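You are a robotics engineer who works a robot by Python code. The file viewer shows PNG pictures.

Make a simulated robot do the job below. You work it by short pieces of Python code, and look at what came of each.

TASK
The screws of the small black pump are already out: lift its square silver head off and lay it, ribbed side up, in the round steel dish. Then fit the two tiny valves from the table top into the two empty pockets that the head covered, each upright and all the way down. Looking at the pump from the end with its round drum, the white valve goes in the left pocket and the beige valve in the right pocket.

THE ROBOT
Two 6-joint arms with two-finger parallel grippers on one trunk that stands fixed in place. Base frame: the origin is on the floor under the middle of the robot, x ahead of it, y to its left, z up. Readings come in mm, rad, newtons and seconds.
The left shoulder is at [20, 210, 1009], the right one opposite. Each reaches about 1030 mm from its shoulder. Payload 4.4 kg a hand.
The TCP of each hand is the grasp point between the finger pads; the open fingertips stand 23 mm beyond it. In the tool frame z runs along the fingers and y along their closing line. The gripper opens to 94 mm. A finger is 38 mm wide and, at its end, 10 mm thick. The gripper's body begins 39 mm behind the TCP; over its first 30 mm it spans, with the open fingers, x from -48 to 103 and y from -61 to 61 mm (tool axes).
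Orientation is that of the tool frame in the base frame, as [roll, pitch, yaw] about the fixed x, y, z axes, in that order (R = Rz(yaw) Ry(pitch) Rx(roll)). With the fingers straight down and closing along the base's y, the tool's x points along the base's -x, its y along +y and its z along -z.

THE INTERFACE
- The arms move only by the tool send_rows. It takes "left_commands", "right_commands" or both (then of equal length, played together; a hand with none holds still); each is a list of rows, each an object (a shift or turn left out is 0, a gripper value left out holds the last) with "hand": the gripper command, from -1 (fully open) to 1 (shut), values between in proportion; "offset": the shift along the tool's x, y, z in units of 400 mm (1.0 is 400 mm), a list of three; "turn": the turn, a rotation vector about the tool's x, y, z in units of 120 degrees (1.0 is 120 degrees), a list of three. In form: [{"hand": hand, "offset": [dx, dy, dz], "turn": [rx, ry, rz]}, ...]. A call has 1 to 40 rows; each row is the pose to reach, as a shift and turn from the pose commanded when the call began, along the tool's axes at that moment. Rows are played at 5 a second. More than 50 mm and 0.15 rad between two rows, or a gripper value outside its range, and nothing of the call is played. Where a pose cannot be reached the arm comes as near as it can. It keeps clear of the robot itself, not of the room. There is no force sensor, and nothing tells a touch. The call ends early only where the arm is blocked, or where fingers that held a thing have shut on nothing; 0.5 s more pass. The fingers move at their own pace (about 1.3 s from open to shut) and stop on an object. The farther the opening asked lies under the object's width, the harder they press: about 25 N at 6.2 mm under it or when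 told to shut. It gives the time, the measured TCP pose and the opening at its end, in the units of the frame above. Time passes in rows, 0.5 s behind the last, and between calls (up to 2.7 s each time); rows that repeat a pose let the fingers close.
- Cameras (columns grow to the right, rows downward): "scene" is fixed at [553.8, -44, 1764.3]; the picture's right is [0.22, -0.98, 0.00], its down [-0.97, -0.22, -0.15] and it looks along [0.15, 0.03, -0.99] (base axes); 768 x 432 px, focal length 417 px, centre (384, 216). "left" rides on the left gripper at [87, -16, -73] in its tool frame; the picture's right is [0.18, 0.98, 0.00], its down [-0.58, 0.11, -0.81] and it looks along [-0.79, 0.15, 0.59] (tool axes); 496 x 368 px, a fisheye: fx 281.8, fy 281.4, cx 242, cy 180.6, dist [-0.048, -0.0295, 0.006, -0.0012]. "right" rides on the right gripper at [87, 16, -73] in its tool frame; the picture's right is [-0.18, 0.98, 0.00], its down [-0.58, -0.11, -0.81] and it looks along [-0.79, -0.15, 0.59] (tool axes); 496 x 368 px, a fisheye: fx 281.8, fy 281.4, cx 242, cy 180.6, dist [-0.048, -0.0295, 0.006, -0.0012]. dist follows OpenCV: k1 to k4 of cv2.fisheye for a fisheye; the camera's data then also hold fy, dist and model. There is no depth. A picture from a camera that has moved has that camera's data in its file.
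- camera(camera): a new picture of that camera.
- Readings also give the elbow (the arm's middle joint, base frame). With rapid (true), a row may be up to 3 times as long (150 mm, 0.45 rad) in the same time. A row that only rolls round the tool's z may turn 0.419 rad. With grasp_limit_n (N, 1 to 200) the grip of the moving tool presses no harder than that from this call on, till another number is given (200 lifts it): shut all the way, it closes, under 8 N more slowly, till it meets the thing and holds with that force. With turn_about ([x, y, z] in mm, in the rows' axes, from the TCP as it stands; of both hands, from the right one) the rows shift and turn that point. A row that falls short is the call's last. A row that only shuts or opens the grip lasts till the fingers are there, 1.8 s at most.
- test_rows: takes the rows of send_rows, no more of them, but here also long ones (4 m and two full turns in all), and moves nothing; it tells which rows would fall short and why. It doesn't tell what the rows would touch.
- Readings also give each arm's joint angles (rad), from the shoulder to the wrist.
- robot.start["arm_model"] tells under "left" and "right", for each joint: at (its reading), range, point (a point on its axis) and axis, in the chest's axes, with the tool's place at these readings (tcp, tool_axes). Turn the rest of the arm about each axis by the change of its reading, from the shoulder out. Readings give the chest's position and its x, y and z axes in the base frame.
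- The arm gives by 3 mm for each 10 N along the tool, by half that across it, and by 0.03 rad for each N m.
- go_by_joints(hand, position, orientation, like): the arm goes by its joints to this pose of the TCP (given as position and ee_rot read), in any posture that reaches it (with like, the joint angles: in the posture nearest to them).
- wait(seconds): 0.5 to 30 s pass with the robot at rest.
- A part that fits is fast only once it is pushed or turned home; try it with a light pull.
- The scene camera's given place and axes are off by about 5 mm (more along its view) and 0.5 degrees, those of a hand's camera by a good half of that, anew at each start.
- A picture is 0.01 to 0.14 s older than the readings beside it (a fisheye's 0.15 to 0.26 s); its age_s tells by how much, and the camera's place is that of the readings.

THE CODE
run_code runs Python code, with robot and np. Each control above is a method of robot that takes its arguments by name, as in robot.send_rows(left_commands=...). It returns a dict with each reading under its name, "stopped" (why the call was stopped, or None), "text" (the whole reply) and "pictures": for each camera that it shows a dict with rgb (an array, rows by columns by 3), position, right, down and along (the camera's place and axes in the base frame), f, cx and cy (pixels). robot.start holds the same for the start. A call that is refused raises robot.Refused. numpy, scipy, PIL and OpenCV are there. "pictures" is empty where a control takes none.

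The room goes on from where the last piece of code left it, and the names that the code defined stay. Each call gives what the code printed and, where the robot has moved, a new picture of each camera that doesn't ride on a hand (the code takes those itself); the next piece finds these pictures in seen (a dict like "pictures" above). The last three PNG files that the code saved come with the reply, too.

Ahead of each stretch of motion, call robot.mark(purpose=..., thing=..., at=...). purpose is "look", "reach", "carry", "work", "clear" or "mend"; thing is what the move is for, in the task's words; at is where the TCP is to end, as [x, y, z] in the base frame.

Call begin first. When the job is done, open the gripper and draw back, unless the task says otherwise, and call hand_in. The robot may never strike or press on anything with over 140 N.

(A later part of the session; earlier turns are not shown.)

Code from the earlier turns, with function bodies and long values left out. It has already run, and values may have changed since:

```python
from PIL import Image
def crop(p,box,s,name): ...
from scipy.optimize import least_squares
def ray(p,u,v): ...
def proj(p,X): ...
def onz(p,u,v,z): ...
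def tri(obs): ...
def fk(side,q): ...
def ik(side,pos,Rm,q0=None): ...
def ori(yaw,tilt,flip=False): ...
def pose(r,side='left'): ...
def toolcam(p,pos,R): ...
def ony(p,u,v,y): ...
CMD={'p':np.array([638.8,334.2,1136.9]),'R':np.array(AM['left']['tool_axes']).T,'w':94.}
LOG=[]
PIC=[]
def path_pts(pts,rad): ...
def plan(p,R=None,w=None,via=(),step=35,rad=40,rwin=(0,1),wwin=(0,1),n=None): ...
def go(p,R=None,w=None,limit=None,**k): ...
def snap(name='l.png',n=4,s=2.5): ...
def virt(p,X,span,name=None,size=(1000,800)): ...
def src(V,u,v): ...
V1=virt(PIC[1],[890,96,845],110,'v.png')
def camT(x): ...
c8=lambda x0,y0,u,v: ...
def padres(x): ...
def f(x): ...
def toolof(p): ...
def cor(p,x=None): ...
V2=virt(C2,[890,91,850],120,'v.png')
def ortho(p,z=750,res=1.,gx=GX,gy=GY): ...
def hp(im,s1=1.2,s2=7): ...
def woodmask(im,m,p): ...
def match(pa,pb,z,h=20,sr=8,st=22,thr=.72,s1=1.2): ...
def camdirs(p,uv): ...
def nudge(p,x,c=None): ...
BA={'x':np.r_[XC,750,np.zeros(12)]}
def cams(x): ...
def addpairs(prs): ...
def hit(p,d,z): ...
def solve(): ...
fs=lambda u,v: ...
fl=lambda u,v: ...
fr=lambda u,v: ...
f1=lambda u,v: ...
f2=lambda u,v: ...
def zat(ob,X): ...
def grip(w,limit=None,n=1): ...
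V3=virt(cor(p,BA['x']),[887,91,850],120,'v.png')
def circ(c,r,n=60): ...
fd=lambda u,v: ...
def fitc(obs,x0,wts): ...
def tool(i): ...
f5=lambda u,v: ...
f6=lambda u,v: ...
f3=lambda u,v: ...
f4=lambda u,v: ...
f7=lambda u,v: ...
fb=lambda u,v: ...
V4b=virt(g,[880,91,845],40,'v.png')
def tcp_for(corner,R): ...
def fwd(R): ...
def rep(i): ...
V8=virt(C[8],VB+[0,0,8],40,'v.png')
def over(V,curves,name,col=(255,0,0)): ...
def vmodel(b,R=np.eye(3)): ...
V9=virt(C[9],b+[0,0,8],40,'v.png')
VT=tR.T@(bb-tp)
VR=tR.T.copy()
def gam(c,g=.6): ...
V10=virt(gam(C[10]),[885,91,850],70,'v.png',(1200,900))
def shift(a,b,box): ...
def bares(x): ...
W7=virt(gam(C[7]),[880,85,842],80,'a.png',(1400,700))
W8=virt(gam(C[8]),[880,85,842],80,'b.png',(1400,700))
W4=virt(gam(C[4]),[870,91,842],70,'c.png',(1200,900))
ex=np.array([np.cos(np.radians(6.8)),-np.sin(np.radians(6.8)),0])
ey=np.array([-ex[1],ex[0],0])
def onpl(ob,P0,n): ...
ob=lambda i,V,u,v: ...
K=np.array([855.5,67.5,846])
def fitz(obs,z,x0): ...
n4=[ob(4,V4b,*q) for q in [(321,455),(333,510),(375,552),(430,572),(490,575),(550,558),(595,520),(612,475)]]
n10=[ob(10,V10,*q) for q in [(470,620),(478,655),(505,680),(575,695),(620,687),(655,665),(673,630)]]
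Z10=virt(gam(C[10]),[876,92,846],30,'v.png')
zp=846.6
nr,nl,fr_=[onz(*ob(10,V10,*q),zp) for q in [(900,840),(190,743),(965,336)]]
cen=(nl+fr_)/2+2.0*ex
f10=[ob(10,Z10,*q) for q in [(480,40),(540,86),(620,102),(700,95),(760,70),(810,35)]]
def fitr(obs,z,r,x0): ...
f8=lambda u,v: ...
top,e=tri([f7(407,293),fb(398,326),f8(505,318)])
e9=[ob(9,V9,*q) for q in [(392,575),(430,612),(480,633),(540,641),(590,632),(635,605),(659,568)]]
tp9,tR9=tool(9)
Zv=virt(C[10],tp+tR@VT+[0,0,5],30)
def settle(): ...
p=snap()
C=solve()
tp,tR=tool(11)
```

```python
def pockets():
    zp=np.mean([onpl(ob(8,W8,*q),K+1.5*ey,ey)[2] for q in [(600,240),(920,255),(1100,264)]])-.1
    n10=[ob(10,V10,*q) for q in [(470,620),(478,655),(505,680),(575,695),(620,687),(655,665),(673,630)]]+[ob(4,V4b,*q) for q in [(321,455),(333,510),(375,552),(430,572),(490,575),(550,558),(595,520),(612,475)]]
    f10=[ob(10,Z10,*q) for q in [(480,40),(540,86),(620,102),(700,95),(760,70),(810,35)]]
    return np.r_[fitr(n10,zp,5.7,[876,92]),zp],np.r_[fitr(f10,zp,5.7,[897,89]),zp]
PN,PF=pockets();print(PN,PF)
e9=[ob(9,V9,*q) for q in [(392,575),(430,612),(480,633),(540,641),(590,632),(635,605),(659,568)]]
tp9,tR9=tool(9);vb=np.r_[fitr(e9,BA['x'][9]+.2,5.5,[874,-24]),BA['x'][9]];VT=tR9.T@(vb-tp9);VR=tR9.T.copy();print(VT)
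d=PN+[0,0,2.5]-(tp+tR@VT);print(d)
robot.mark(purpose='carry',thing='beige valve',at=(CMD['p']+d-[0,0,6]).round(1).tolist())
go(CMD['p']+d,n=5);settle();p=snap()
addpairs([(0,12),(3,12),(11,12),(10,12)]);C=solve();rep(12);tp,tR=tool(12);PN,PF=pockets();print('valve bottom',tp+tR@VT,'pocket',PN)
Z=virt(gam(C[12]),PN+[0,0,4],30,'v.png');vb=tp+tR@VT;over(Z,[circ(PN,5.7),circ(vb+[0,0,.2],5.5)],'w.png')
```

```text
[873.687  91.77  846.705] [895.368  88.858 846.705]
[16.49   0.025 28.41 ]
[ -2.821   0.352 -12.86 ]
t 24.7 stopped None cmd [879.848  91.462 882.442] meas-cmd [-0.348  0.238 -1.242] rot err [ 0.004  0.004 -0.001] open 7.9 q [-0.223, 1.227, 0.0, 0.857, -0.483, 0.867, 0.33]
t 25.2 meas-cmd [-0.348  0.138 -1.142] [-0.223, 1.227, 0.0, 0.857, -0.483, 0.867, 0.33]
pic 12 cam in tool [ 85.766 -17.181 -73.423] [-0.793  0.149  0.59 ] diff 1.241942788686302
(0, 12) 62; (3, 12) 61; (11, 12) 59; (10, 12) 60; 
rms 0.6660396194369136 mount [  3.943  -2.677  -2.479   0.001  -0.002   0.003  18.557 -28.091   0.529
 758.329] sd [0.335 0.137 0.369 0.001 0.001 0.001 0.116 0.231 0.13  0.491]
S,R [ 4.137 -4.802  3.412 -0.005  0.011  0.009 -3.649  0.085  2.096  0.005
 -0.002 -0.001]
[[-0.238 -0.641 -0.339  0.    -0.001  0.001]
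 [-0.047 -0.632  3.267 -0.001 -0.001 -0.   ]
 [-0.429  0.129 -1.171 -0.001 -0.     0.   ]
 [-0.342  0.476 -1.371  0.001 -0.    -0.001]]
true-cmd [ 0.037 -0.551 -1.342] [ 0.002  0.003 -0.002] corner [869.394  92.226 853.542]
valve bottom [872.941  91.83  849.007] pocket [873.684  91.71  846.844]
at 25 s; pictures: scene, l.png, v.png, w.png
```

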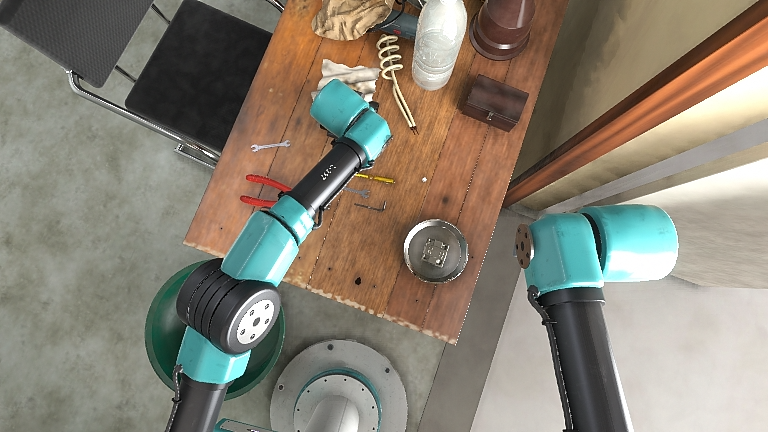

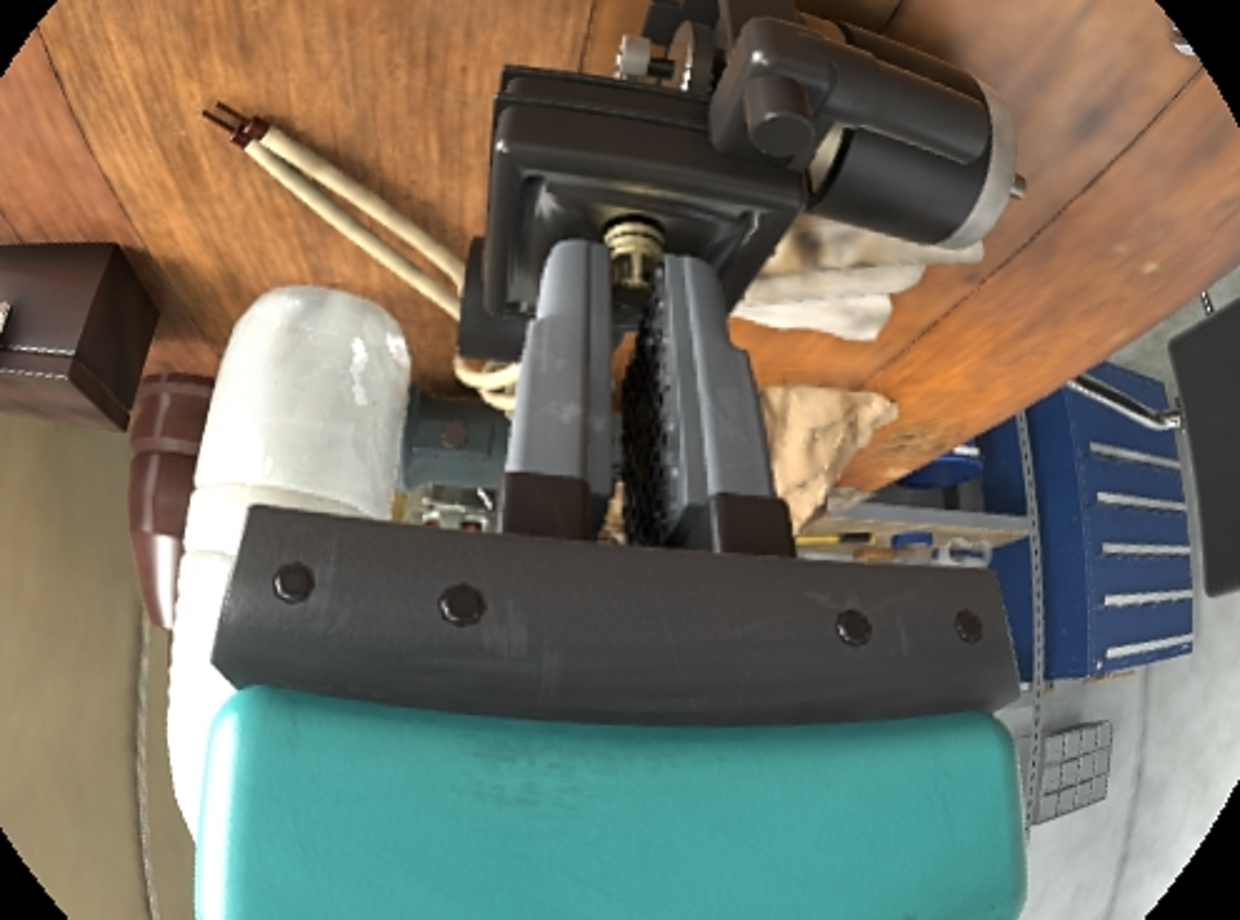

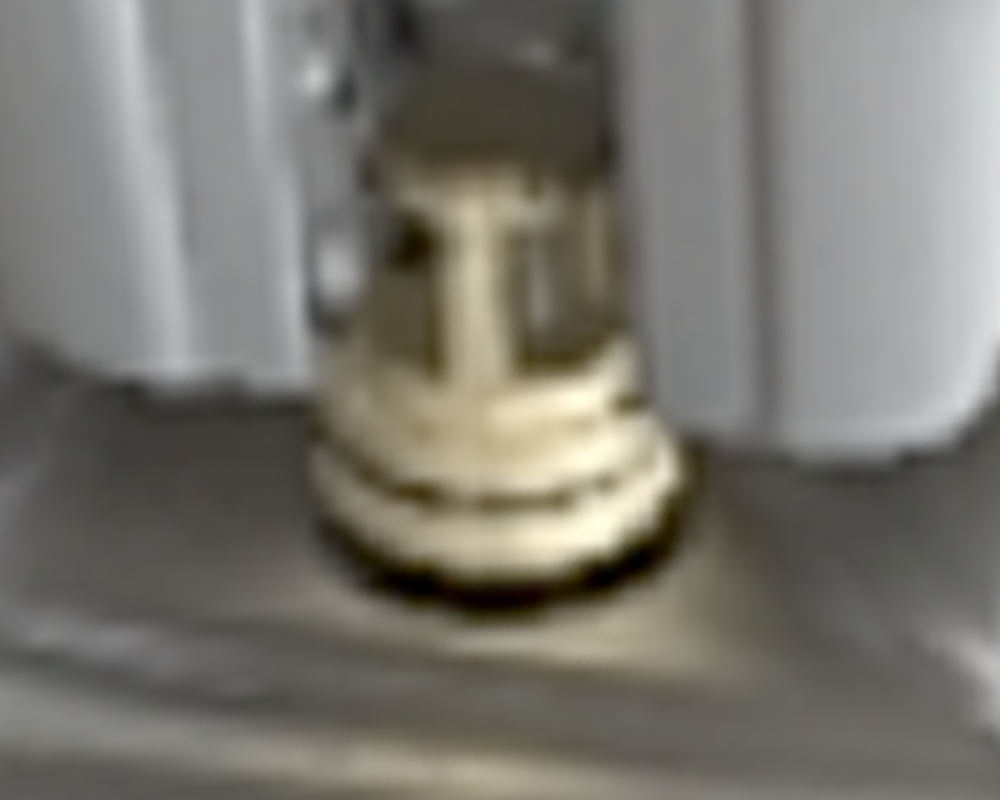

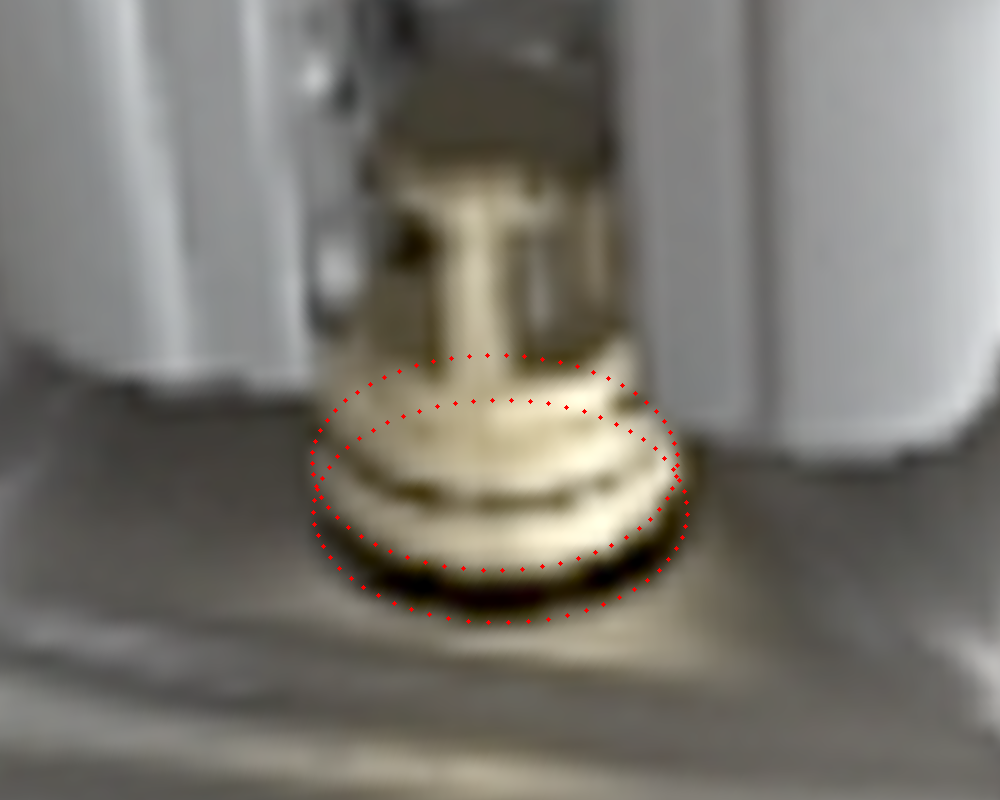

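```python
c0=CMD['p'].copy();t=c0+.8*ex+[0,0,-6.0]
robot.mark(purpose='work',thing='beige valve',at=t.round(1).tolist())
go(t,via=[c0+.8*ex+[0,0,-.7]],rad=.5,n=7);settle();p=snap()
addpairs([(0,13),(3,13),(12,13),(11,13)]);C=solve();rep(13);tp,tR=tool(13);PN,PF=pockets();print('valve bottom',tp+tR@VT,'pocket',PN)
Z=virt(gam(C[13]),PN+[0,0,4],30,'v.png');vb=tp+tR@VT;over(Z,[circ(PN,5.7)]+vmodel(vb,tR@VR)[1:],'w.png')
```

```text
t 26.8 stopped None cmd [880.642  91.368 876.442] meas-cmd [ 0.658 -1.068  1.458] rot err [ 0.004  0.004 -0.001] open 7.9 q [-0.223, 1.234, 0.0, 0.859, -0.485, 0.86, 0.333]
t 27.3 meas-cmd [ 0.658 -1.068  1.458] [-0.222, 1.234, 0.0, 0.859, -0.485, 0.86, 0.332]
pic 13 cam in tool [ 88.896 -15.599 -71.238] [-0.793  0.149  0.591] diff 3.3107011892239364
(0, 13) 60; (3, 13) 61; (12, 13) 64; (11, 13) 60; 
rms 0.6592030799432719 mount [  3.949  -2.686  -2.478   0.001  -0.002   0.003  18.558 -28.091   0.531
 758.361] sd [0.335 0.136 0.369 0.001 0.    0.001 0.116 0.23  0.13  0.481]
S,R [ 4.299 -4.852  3.429 -0.005  0.012  0.009 -3.594  0.121  2.079  0.005
 -0.002 -0.   ]
[[-0.067 -0.564  3.287 -0.001 -0.001 -0.   ]
 [-0.446  0.196 -1.156 -0.001 -0.     0.   ]
 [-0.366  0.55  -1.354  0.001 -0.    -0.001]
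 [ 0.122 -0.83  -0.295 -0.    -0.001 -0.   ]]
true-cmd [-0.631 -1.129 -0.764] [ 0.002  0.003 -0.002] corner [869.514  91.54  848.121]
valve bottom [873.06   91.142 843.585] pocket [873.659  91.776 846.866]
at 27 s; pictures: scene, l.png, v.png, w.png
```

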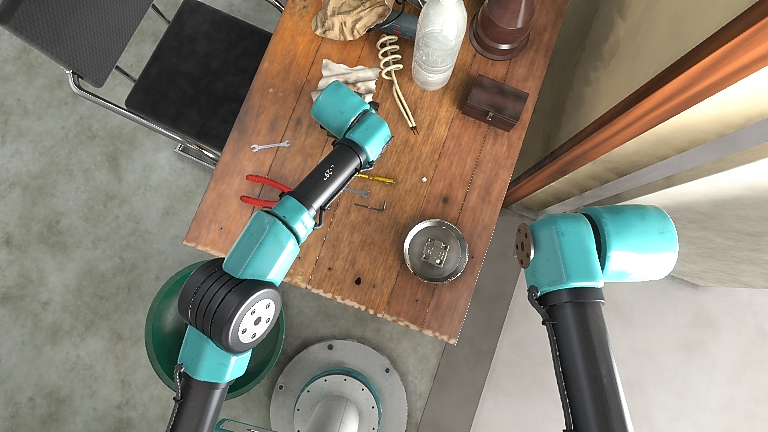

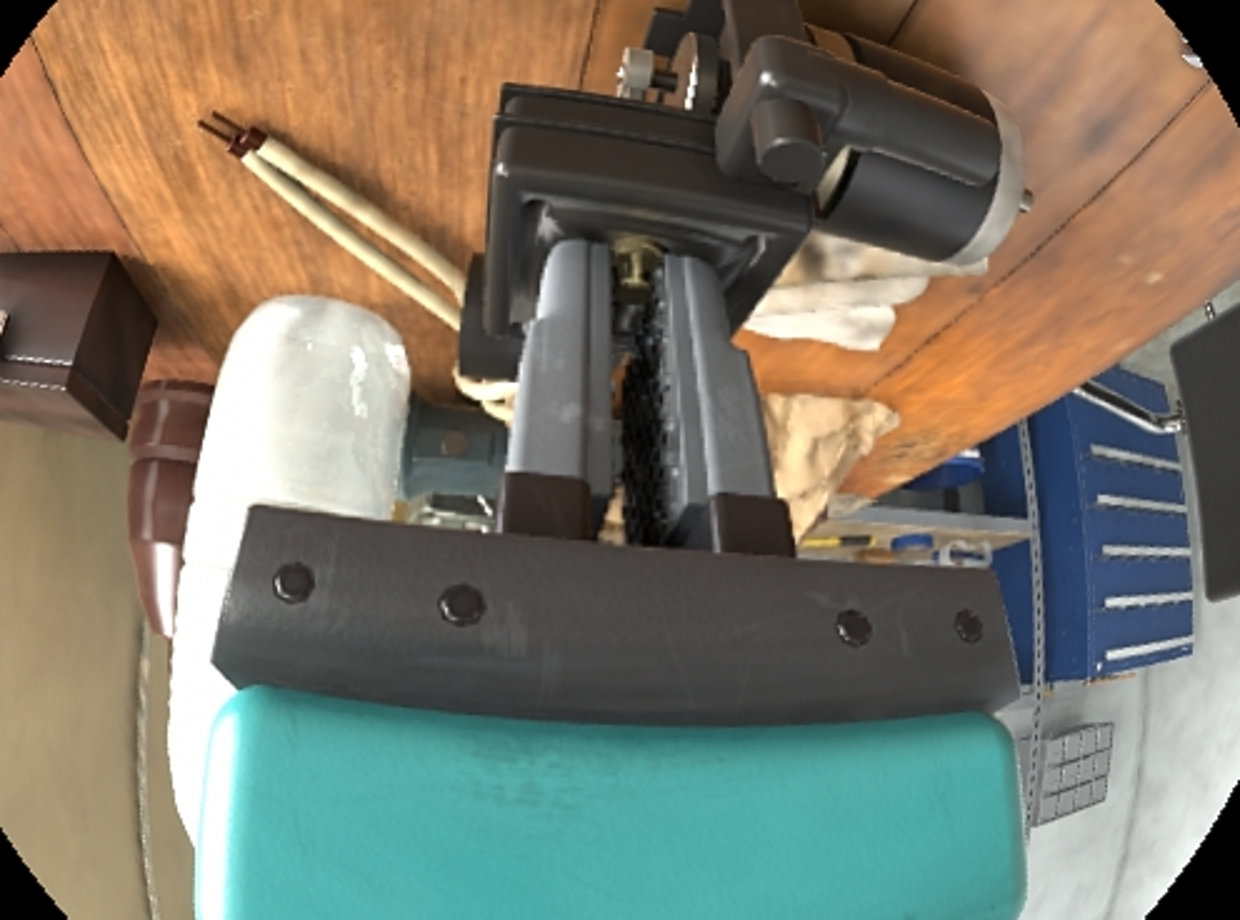

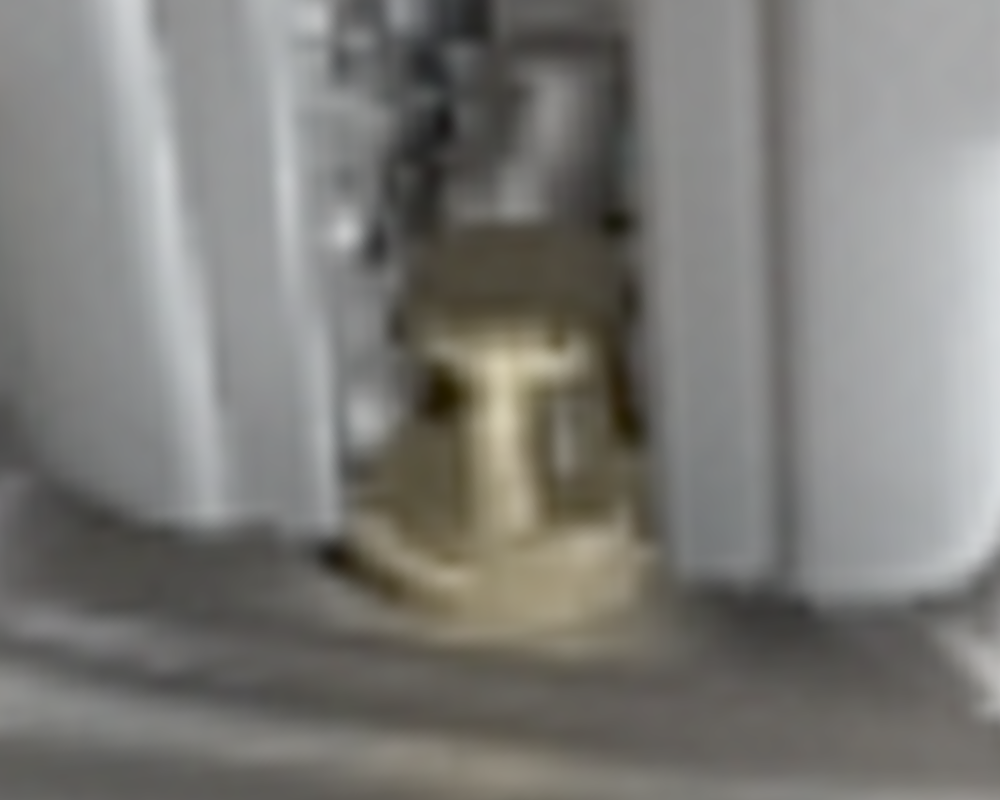

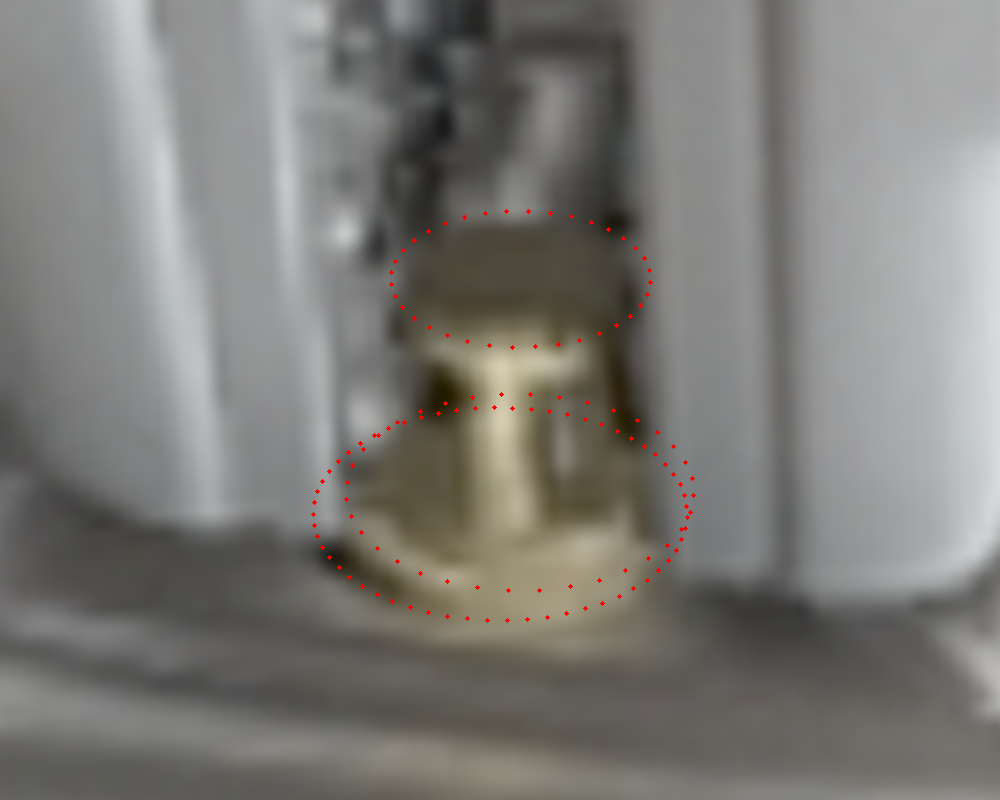

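```python
def go_open(t,w,n=2):
    rows,(p,R,_)=plan(t,n=n);rows.append(dict(rows[-1],hand=1-2*w/94))
    r=robot.send_rows(left_commands=rows);CMD.update(p=p,R=R,w=w);print(r['t'],r['stopped'],r['left_opening'])
t=CMD['p']+[.4,.5,-.8]
robot.mark(purpose='work',thing='beige valve',at=t.round(1).tolist())
go_open(t,16,3);settle();p=snap()
addpairs([(0,14),(3,14),(12,14),(13,14)]);C=solve();rep(14);PN,PF=pockets()
Z14=virt(gam(C[14]),PN+[0,0,4],30,'v.png');over(Z14,[circ(PN,5.7),circ(PF,5.7)],'w.png')
```

```text
28.4 None 15.8
t 28.9 meas-cmd [0.058 0.632 1.658] [-0.22, 1.23, 0.0, 0.862, -0.485, 0.857, 0.332]
pic 14 cam in tool [ 87.708 -15.91  -72.235] [-0.793  0.149  0.591] diff 5.6448270950210375
(0, 14) 58; (3, 14) 61; (12, 14) 63; (13, 14) 65; 
rms 0.6598049690966942 mount [  3.959  -2.691  -2.487   0.001  -0.002   0.003  18.56  -28.097   0.534
 758.427] sd [0.335 0.135 0.368 0.001 0.    0.001 0.116 0.23  0.13  0.471]
S,R [ 4.361 -5.091  3.488 -0.005  0.012  0.009 -3.574  0.152  2.077  0.005
 -0.002 -0.   ]
[[-0.399  0.239 -1.087 -0.001 -0.     0.   ]
 [-0.318  0.591 -1.286  0.002 -0.    -0.001]
 [ 0.168 -0.775 -0.229 -0.    -0.001 -0.   ]
 [-0.593 -0.672 -1.028 -0.001 -0.001  0.001]]
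true-cmd [-1.17   0.248 -0.016] [ 0.001  0.002 -0.002] corner [869.409  93.396 848.056]
at 29 s; pictures: scene, l.png, v.png, w.png
```

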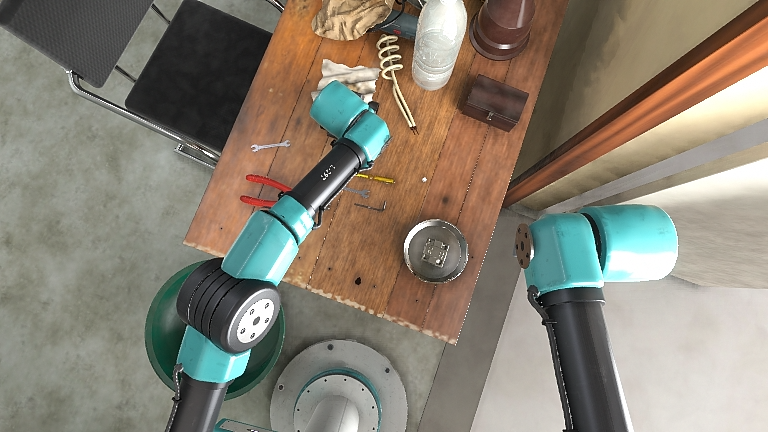

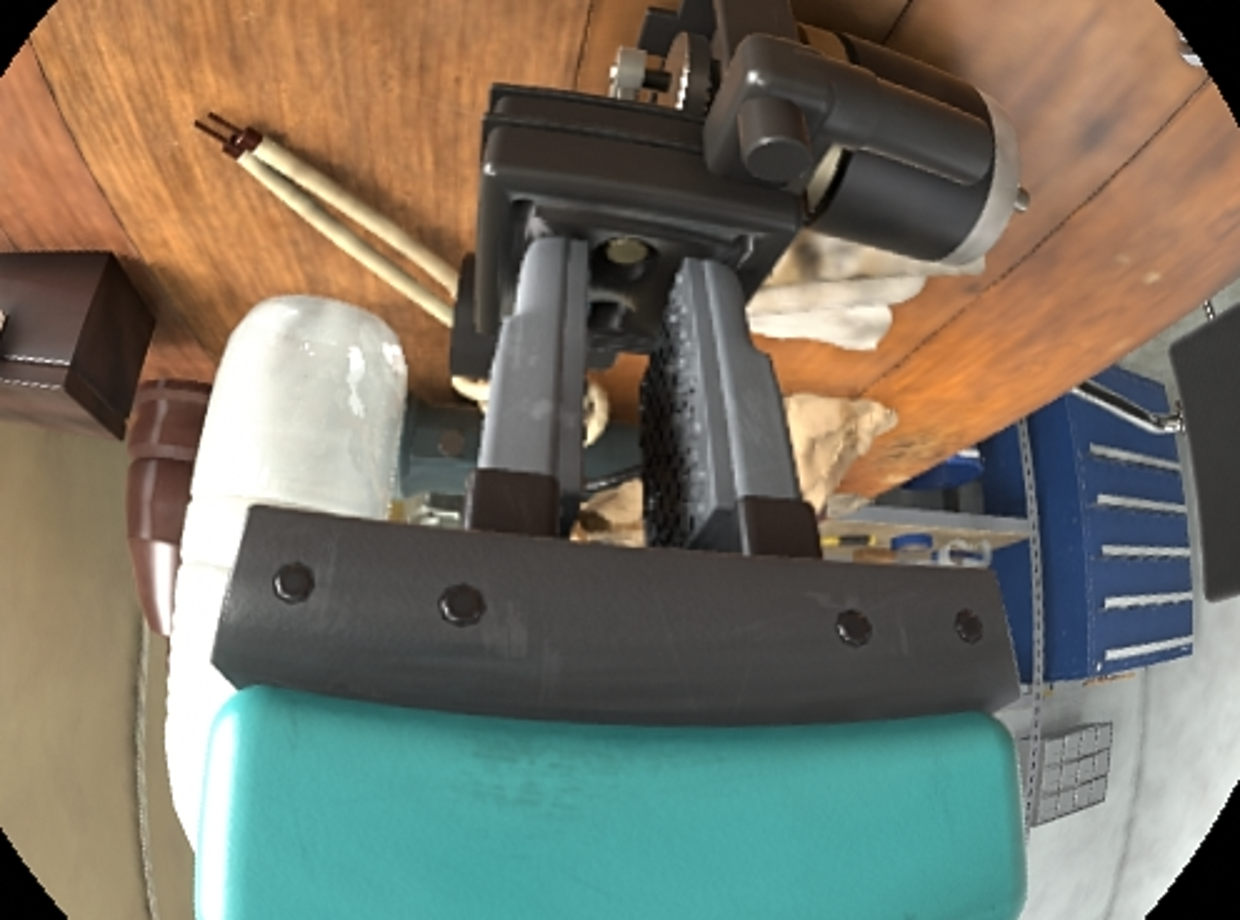

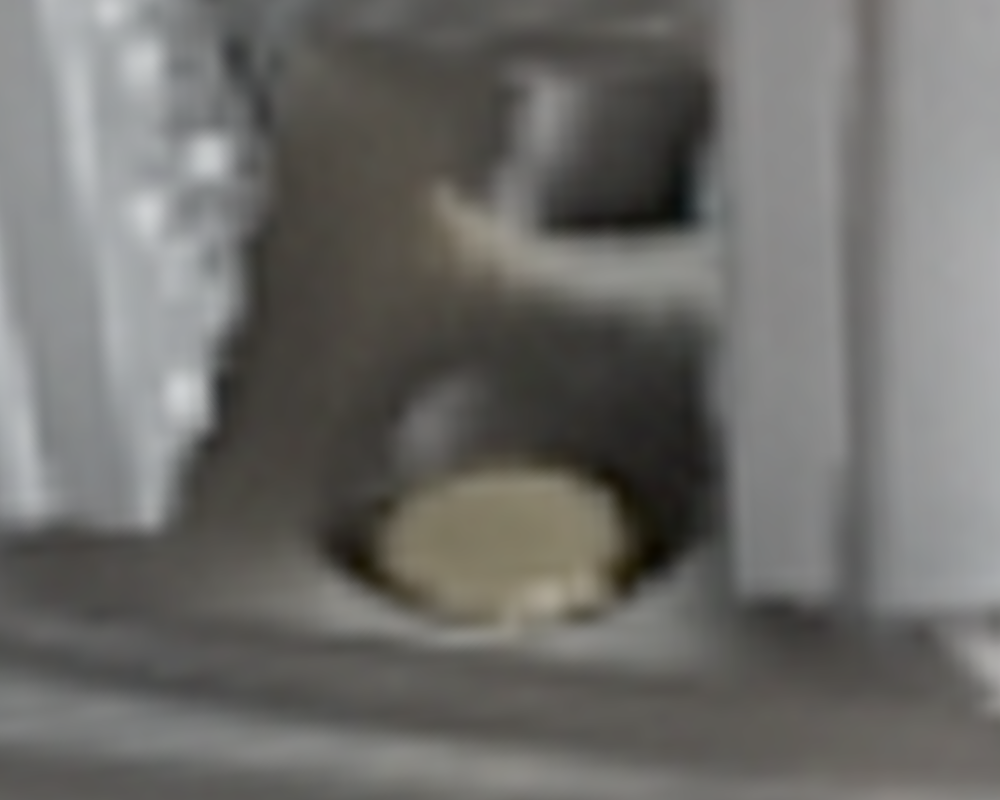

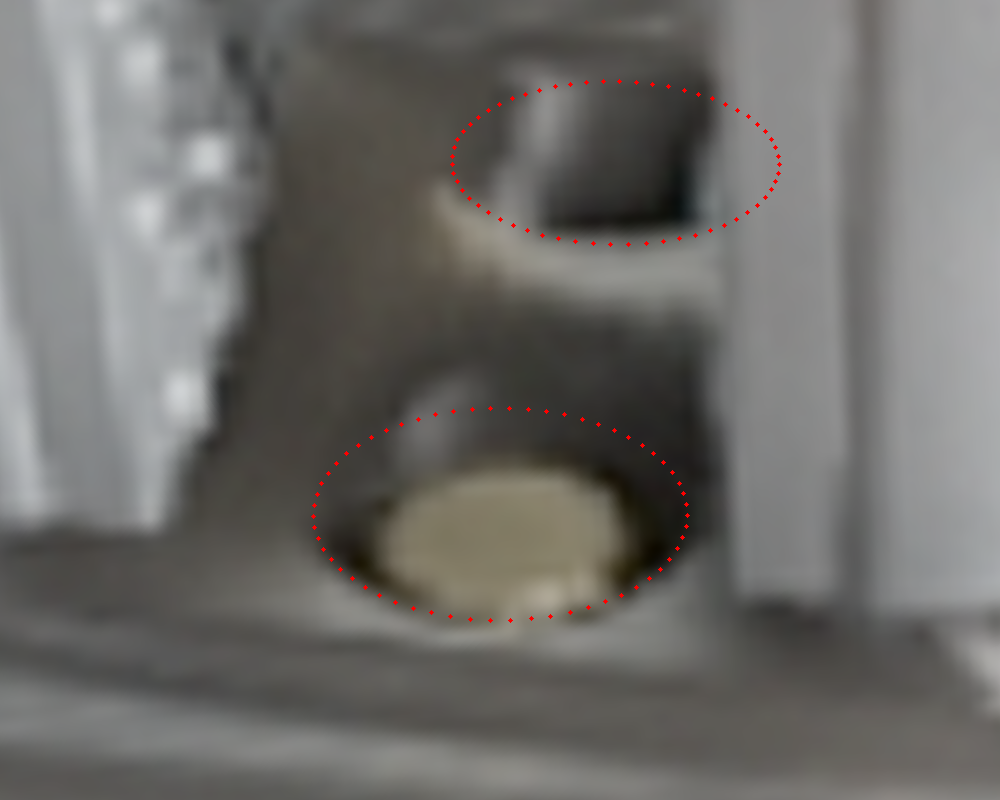

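```python
r14=[ob(14,Z14,*q) for q in [(315,540),(355,580),(420,615),(500,626),(600,612),(660,575),(695,540)]]
print('rim',fitz(r14,PN[2],[874,92,6]),PN,PF)
print('cap',zat(ob(14,Z14,504,535),PN))
print('far rim',fitr([ob(14,Z14,*q) for q in [(460,195),(545,232),(620,236),(690,230)]],PN[2],6,[896,89]))
zt=BA['x'][9]
Ww=virt(C[9],[805.5,-95.3,765],30,'v.png')
print(tri([(C['S'],290+672/5-.5,70+548/5-.5),(C[0],68/2-.5,123/2-.5),(C['R'],729/2-.5,101/2-.5)]),onz(C[9],107/2.5-.5,21/2.5-.5,zt+12))
VW=np.array([805.3,-95.3,zt])
box=np.array([[x,y,z] for x in np.linspace(-48,103,16) for y in np.linspace(-61,61,13) for z in(-39,-69)])
for yaw in (-7,-20,-30,-35):
    Rw=ori(yaw,18);t=tcp_for(VW-4*fwd(Rw)+[0,0,6],Rw);B=t+box@Rw.T
    dr=np.maximum(np.linalg.norm(B[:,:2]-[637.3,-155.3],axis=1)-75,0);dz=np.maximum(B[:,2]-800,0)
    print(yaw,t,'dish clearance',np.hypot(dr,dz).min(),ik('left',t,Rw,LOG[-1]['q']))
```

```text
rim (array([873.611,  91.677,   5.863]), np.float64(0.16)) [873.698  91.823 846.936] [895.374  88.911 846.936]
cap [873.704  91.701 846.002]
far rim [896.057  89.181]
(array([804.859, -95.179, 762.728]), [[0.1, 0.3], [0.1, 0.1], [0.1, 0.2]]) [804.494 -94.973 770.427]
-7 [811.739 -96.091 792.018] dish clearance 0.0 (array([-0.416,  1.349,  0.   ,  1.034, -0.657,  0.692,  0.738]), np.float64(3.6439623428417436e-13))
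-20 [811.396 -97.519 792.018] dish clearance 0.0 (array([-0.408,  1.343,  0.   ,  1.022, -0.552,  0.665,  0.427]), np.float64(2.6440905150336763e-13))
-30 [810.918 -98.544 792.018] dish clearance 0.9110374362029745 (array([-0.402,  1.345,  0.   ,  0.996, -0.453,  0.668,  0.17 ]), np.float64(2.806322935616465e-13))
-35 [810.614 -99.021 792.018] dish clearance 9.510571217334899 (array([-0.399,  1.347,  0.   ,  0.979, -0.402,  0.678,  0.04 ]), np.float64(3.147243286385953e-13))
at 29 s; pictures: v.png
```

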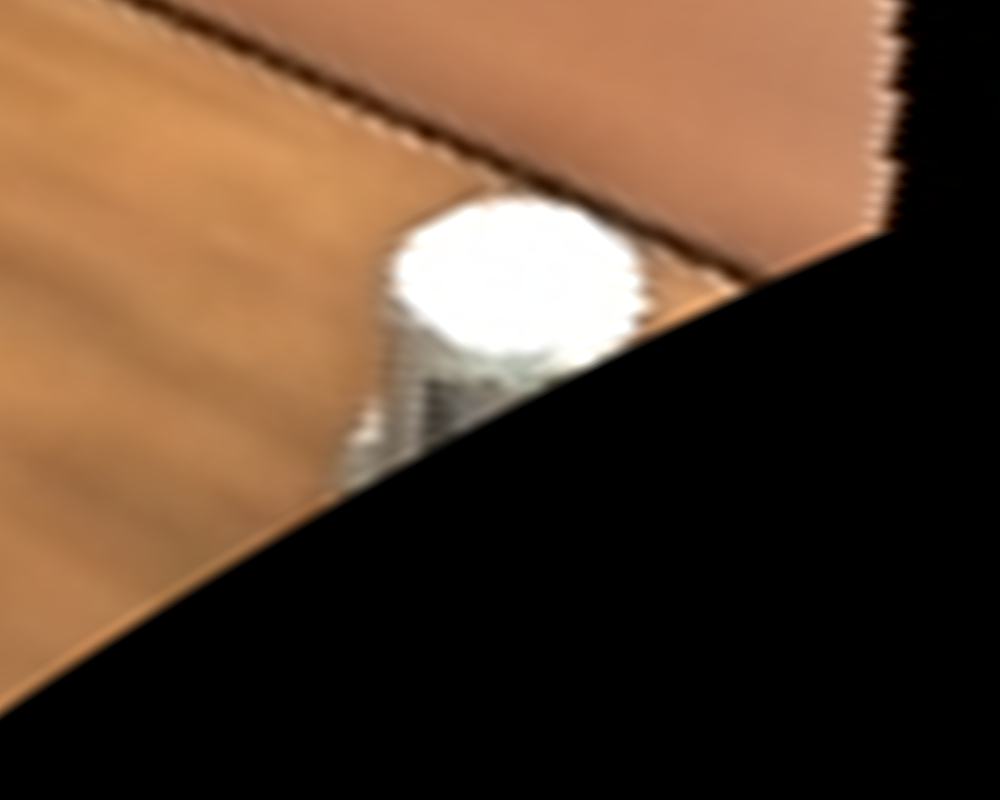

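```python
VW=np.array([804.6,-95.0,zt]);Rw=ori(-35,18);t=tcp_for(VW-4*fwd(Rw)+[0,0,6],Rw);c0=CMD['p'].copy()
kw=dict(via=[c0+[0,0,38],[832,-35,905],t+[0,0,62]],rad=[25,50,35],step=32,rwin=(.12,.8),wwin=(.15,.4))
print(robot.test_rows(left_commands=plan(t+[0,0,7],Rw,22,**kw)[0])['text'])
robot.mark(purpose='reach',thing='white valve',at=t.round(1).tolist())
go(t+[0,0,7],Rw,22,**kw);settle();p=snap()
addpairs([(0,15),(7,15),(8,15),(9,15),('R',15)]);C=solve();rep(15);zt=BA['x'][9]
V15=virt(C[15],VW+[0,0,8],40,'v.png');tp,tR=tool(15)
over(V15,vmodel(np.r_[VW[:2],zt])+[np.array([tp+tR@[18.5,s*(LOG[-1]['w']/2+.5),23] for s in(-1,1)])],'w.png')
```

```text
every row is in reach
t 32.0 stopped None cmd [809.914 -98.721 799.018] meas-cmd [ 1.386  0.921 -1.118] rot err [ 0.001 -0.002 -0.001] open 21.8 q [-0.401, 1.339, 0.0, 0.984, -0.403, 0.681, 0.04]
t 32.5 meas-cmd [ 1.186  0.821 -0.918] [-0.401, 1.337, 0.0, 0.986, -0.403, 0.679, 0.04]
pic 15 cam in tool [ 87.361 -16.965 -73.088] [-0.792  0.148  0.592] diff 12.126172422861151
(0, 15) 15; (7, 15) 3; (8, 15) 0; (9, 15) 4; ('R', 15) 30; 
rms 0.6588124811093037 mount [  4.005  -2.707  -2.543   0.001  -0.002   0.003  18.57  -28.126   0.552
 758.536] sd [0.325 0.132 0.358 0.    0.    0.001 0.115 0.226 0.127 0.459]
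S,R [ 4.49  -5.169  3.633 -0.005  0.012  0.009 -3.25  -0.088  2.089  0.006
 -0.002 -0.   ]
[[-0.318  0.568 -1.213  0.002 -0.    -0.001]
 [ 0.168 -0.799 -0.156 -0.    -0.001 -0.   ]
 [-0.593 -0.696 -0.954 -0.001 -0.001  0.001]
 [-0.089  0.389 -1.105  0.    -0.     0.   ]]
true-cmd [ 0.008  0.758 -1.896] [ 0.001  0.    -0.003] corner [801.337 -91.901 769.539]
at 33 s; pictures: scene, l.png, v.png, w.png
```

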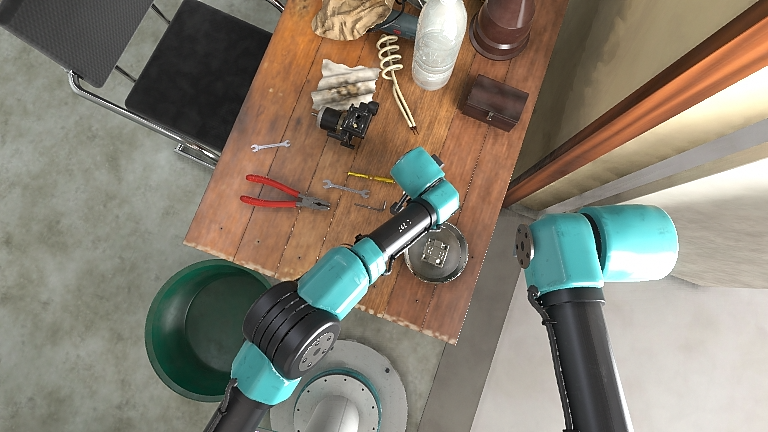

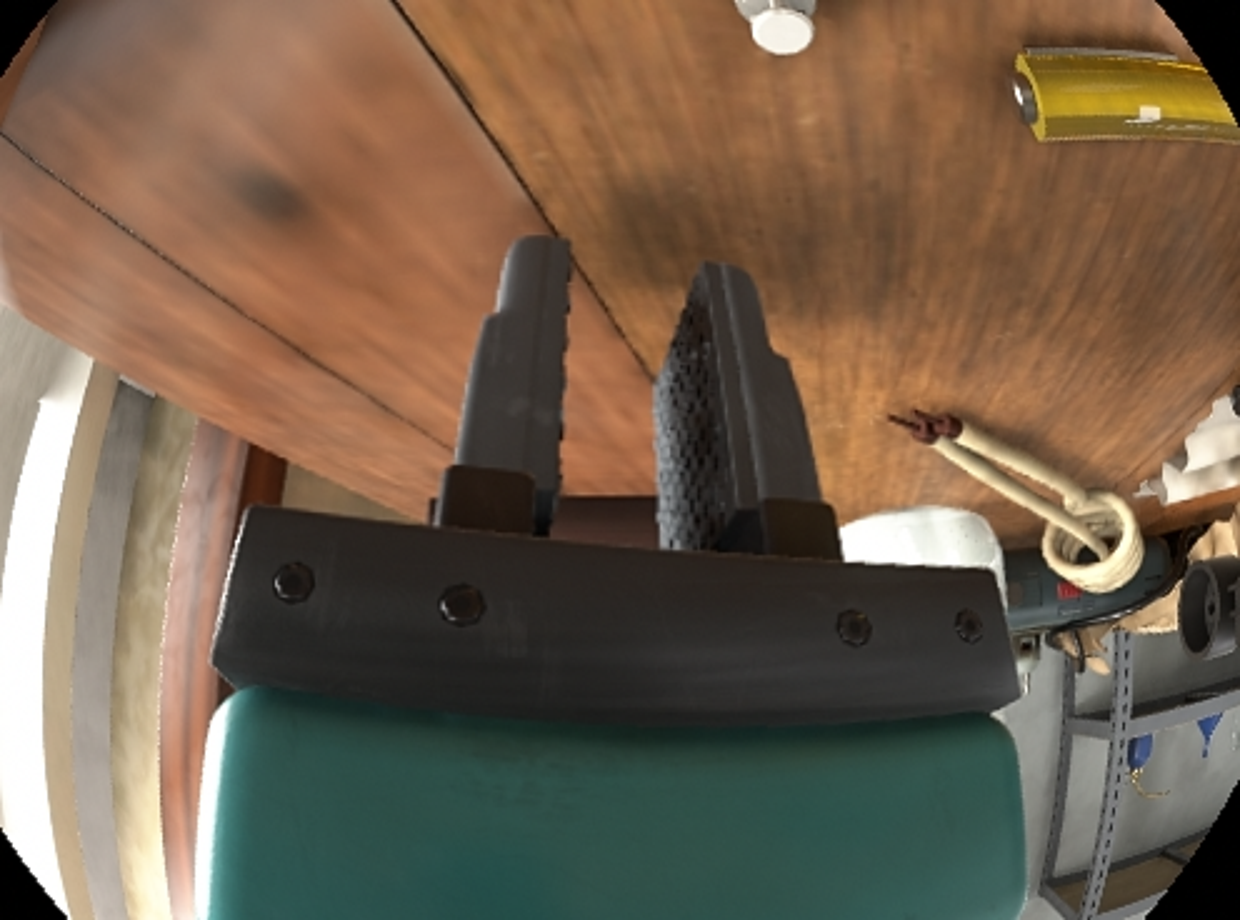

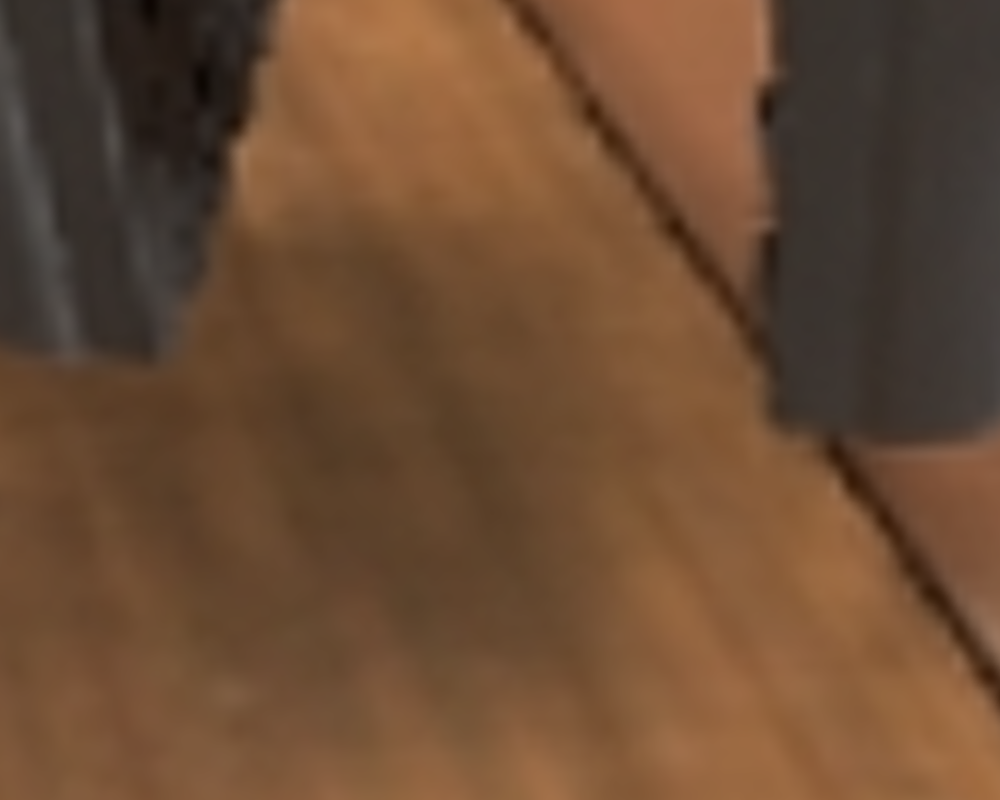

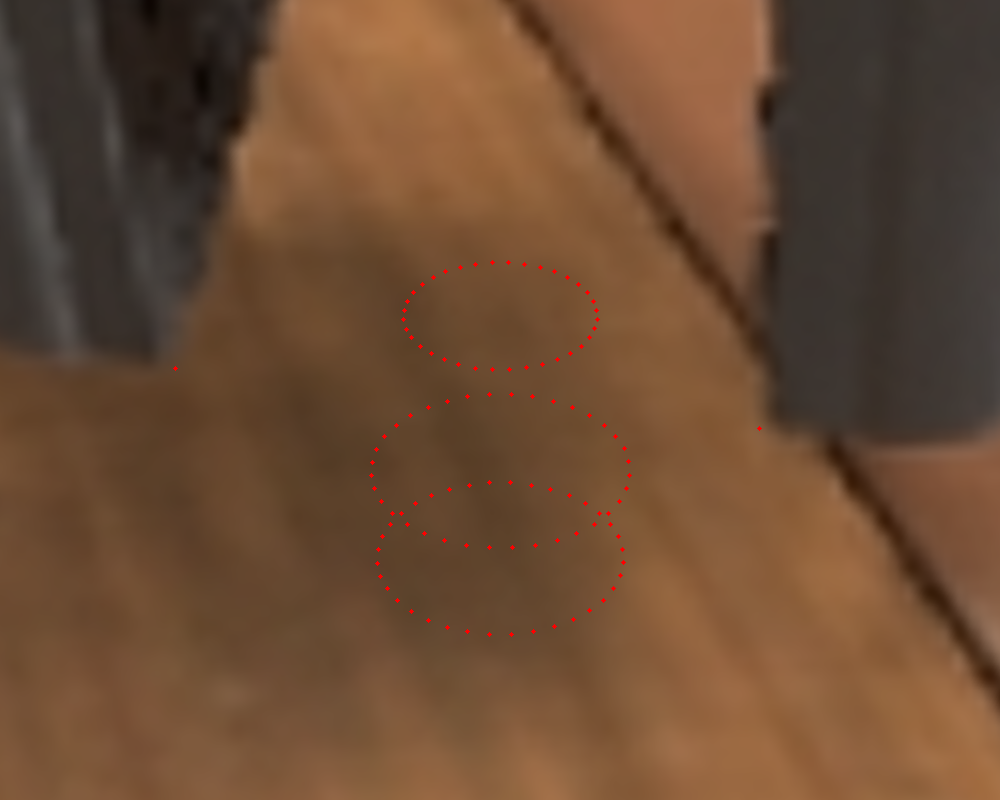

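```python
top=onz(C[15],782/2.5-.5,31/2.5-.5,zt+12);print(top)
Vn=virt(C[15],top-[0,0,3],30,'v.png');over(Vn,vmodel(np.r_[top[:2],zt]),'v.png')
Rn=dict(C['R']);Rn['rgb']=np.mean([robot.camera(camera='right')['pictures']['right']['rgb'] for _ in range(4)],0).astype(np.uint8)
Sn=dict(C['S']);Sn['rgb']=robot.camera(camera='scene')['pictures']['scene']['rgb']
Image.fromarray(np.vstack([np.hstack([ortho(p_,zt)[0] for p_ in pr]) for pr in ((C['R'],Rn),(C['S'],Sn))])).save('o.png')
Vr=virt(Rn,top,120);over(Vr,vmodel(np.r_[top[:2],zt])[::2],'w.png')
```

```text
[761.186 -56.035 770.536]
at 33 s; pictures: v.png, o.png, w.png
```

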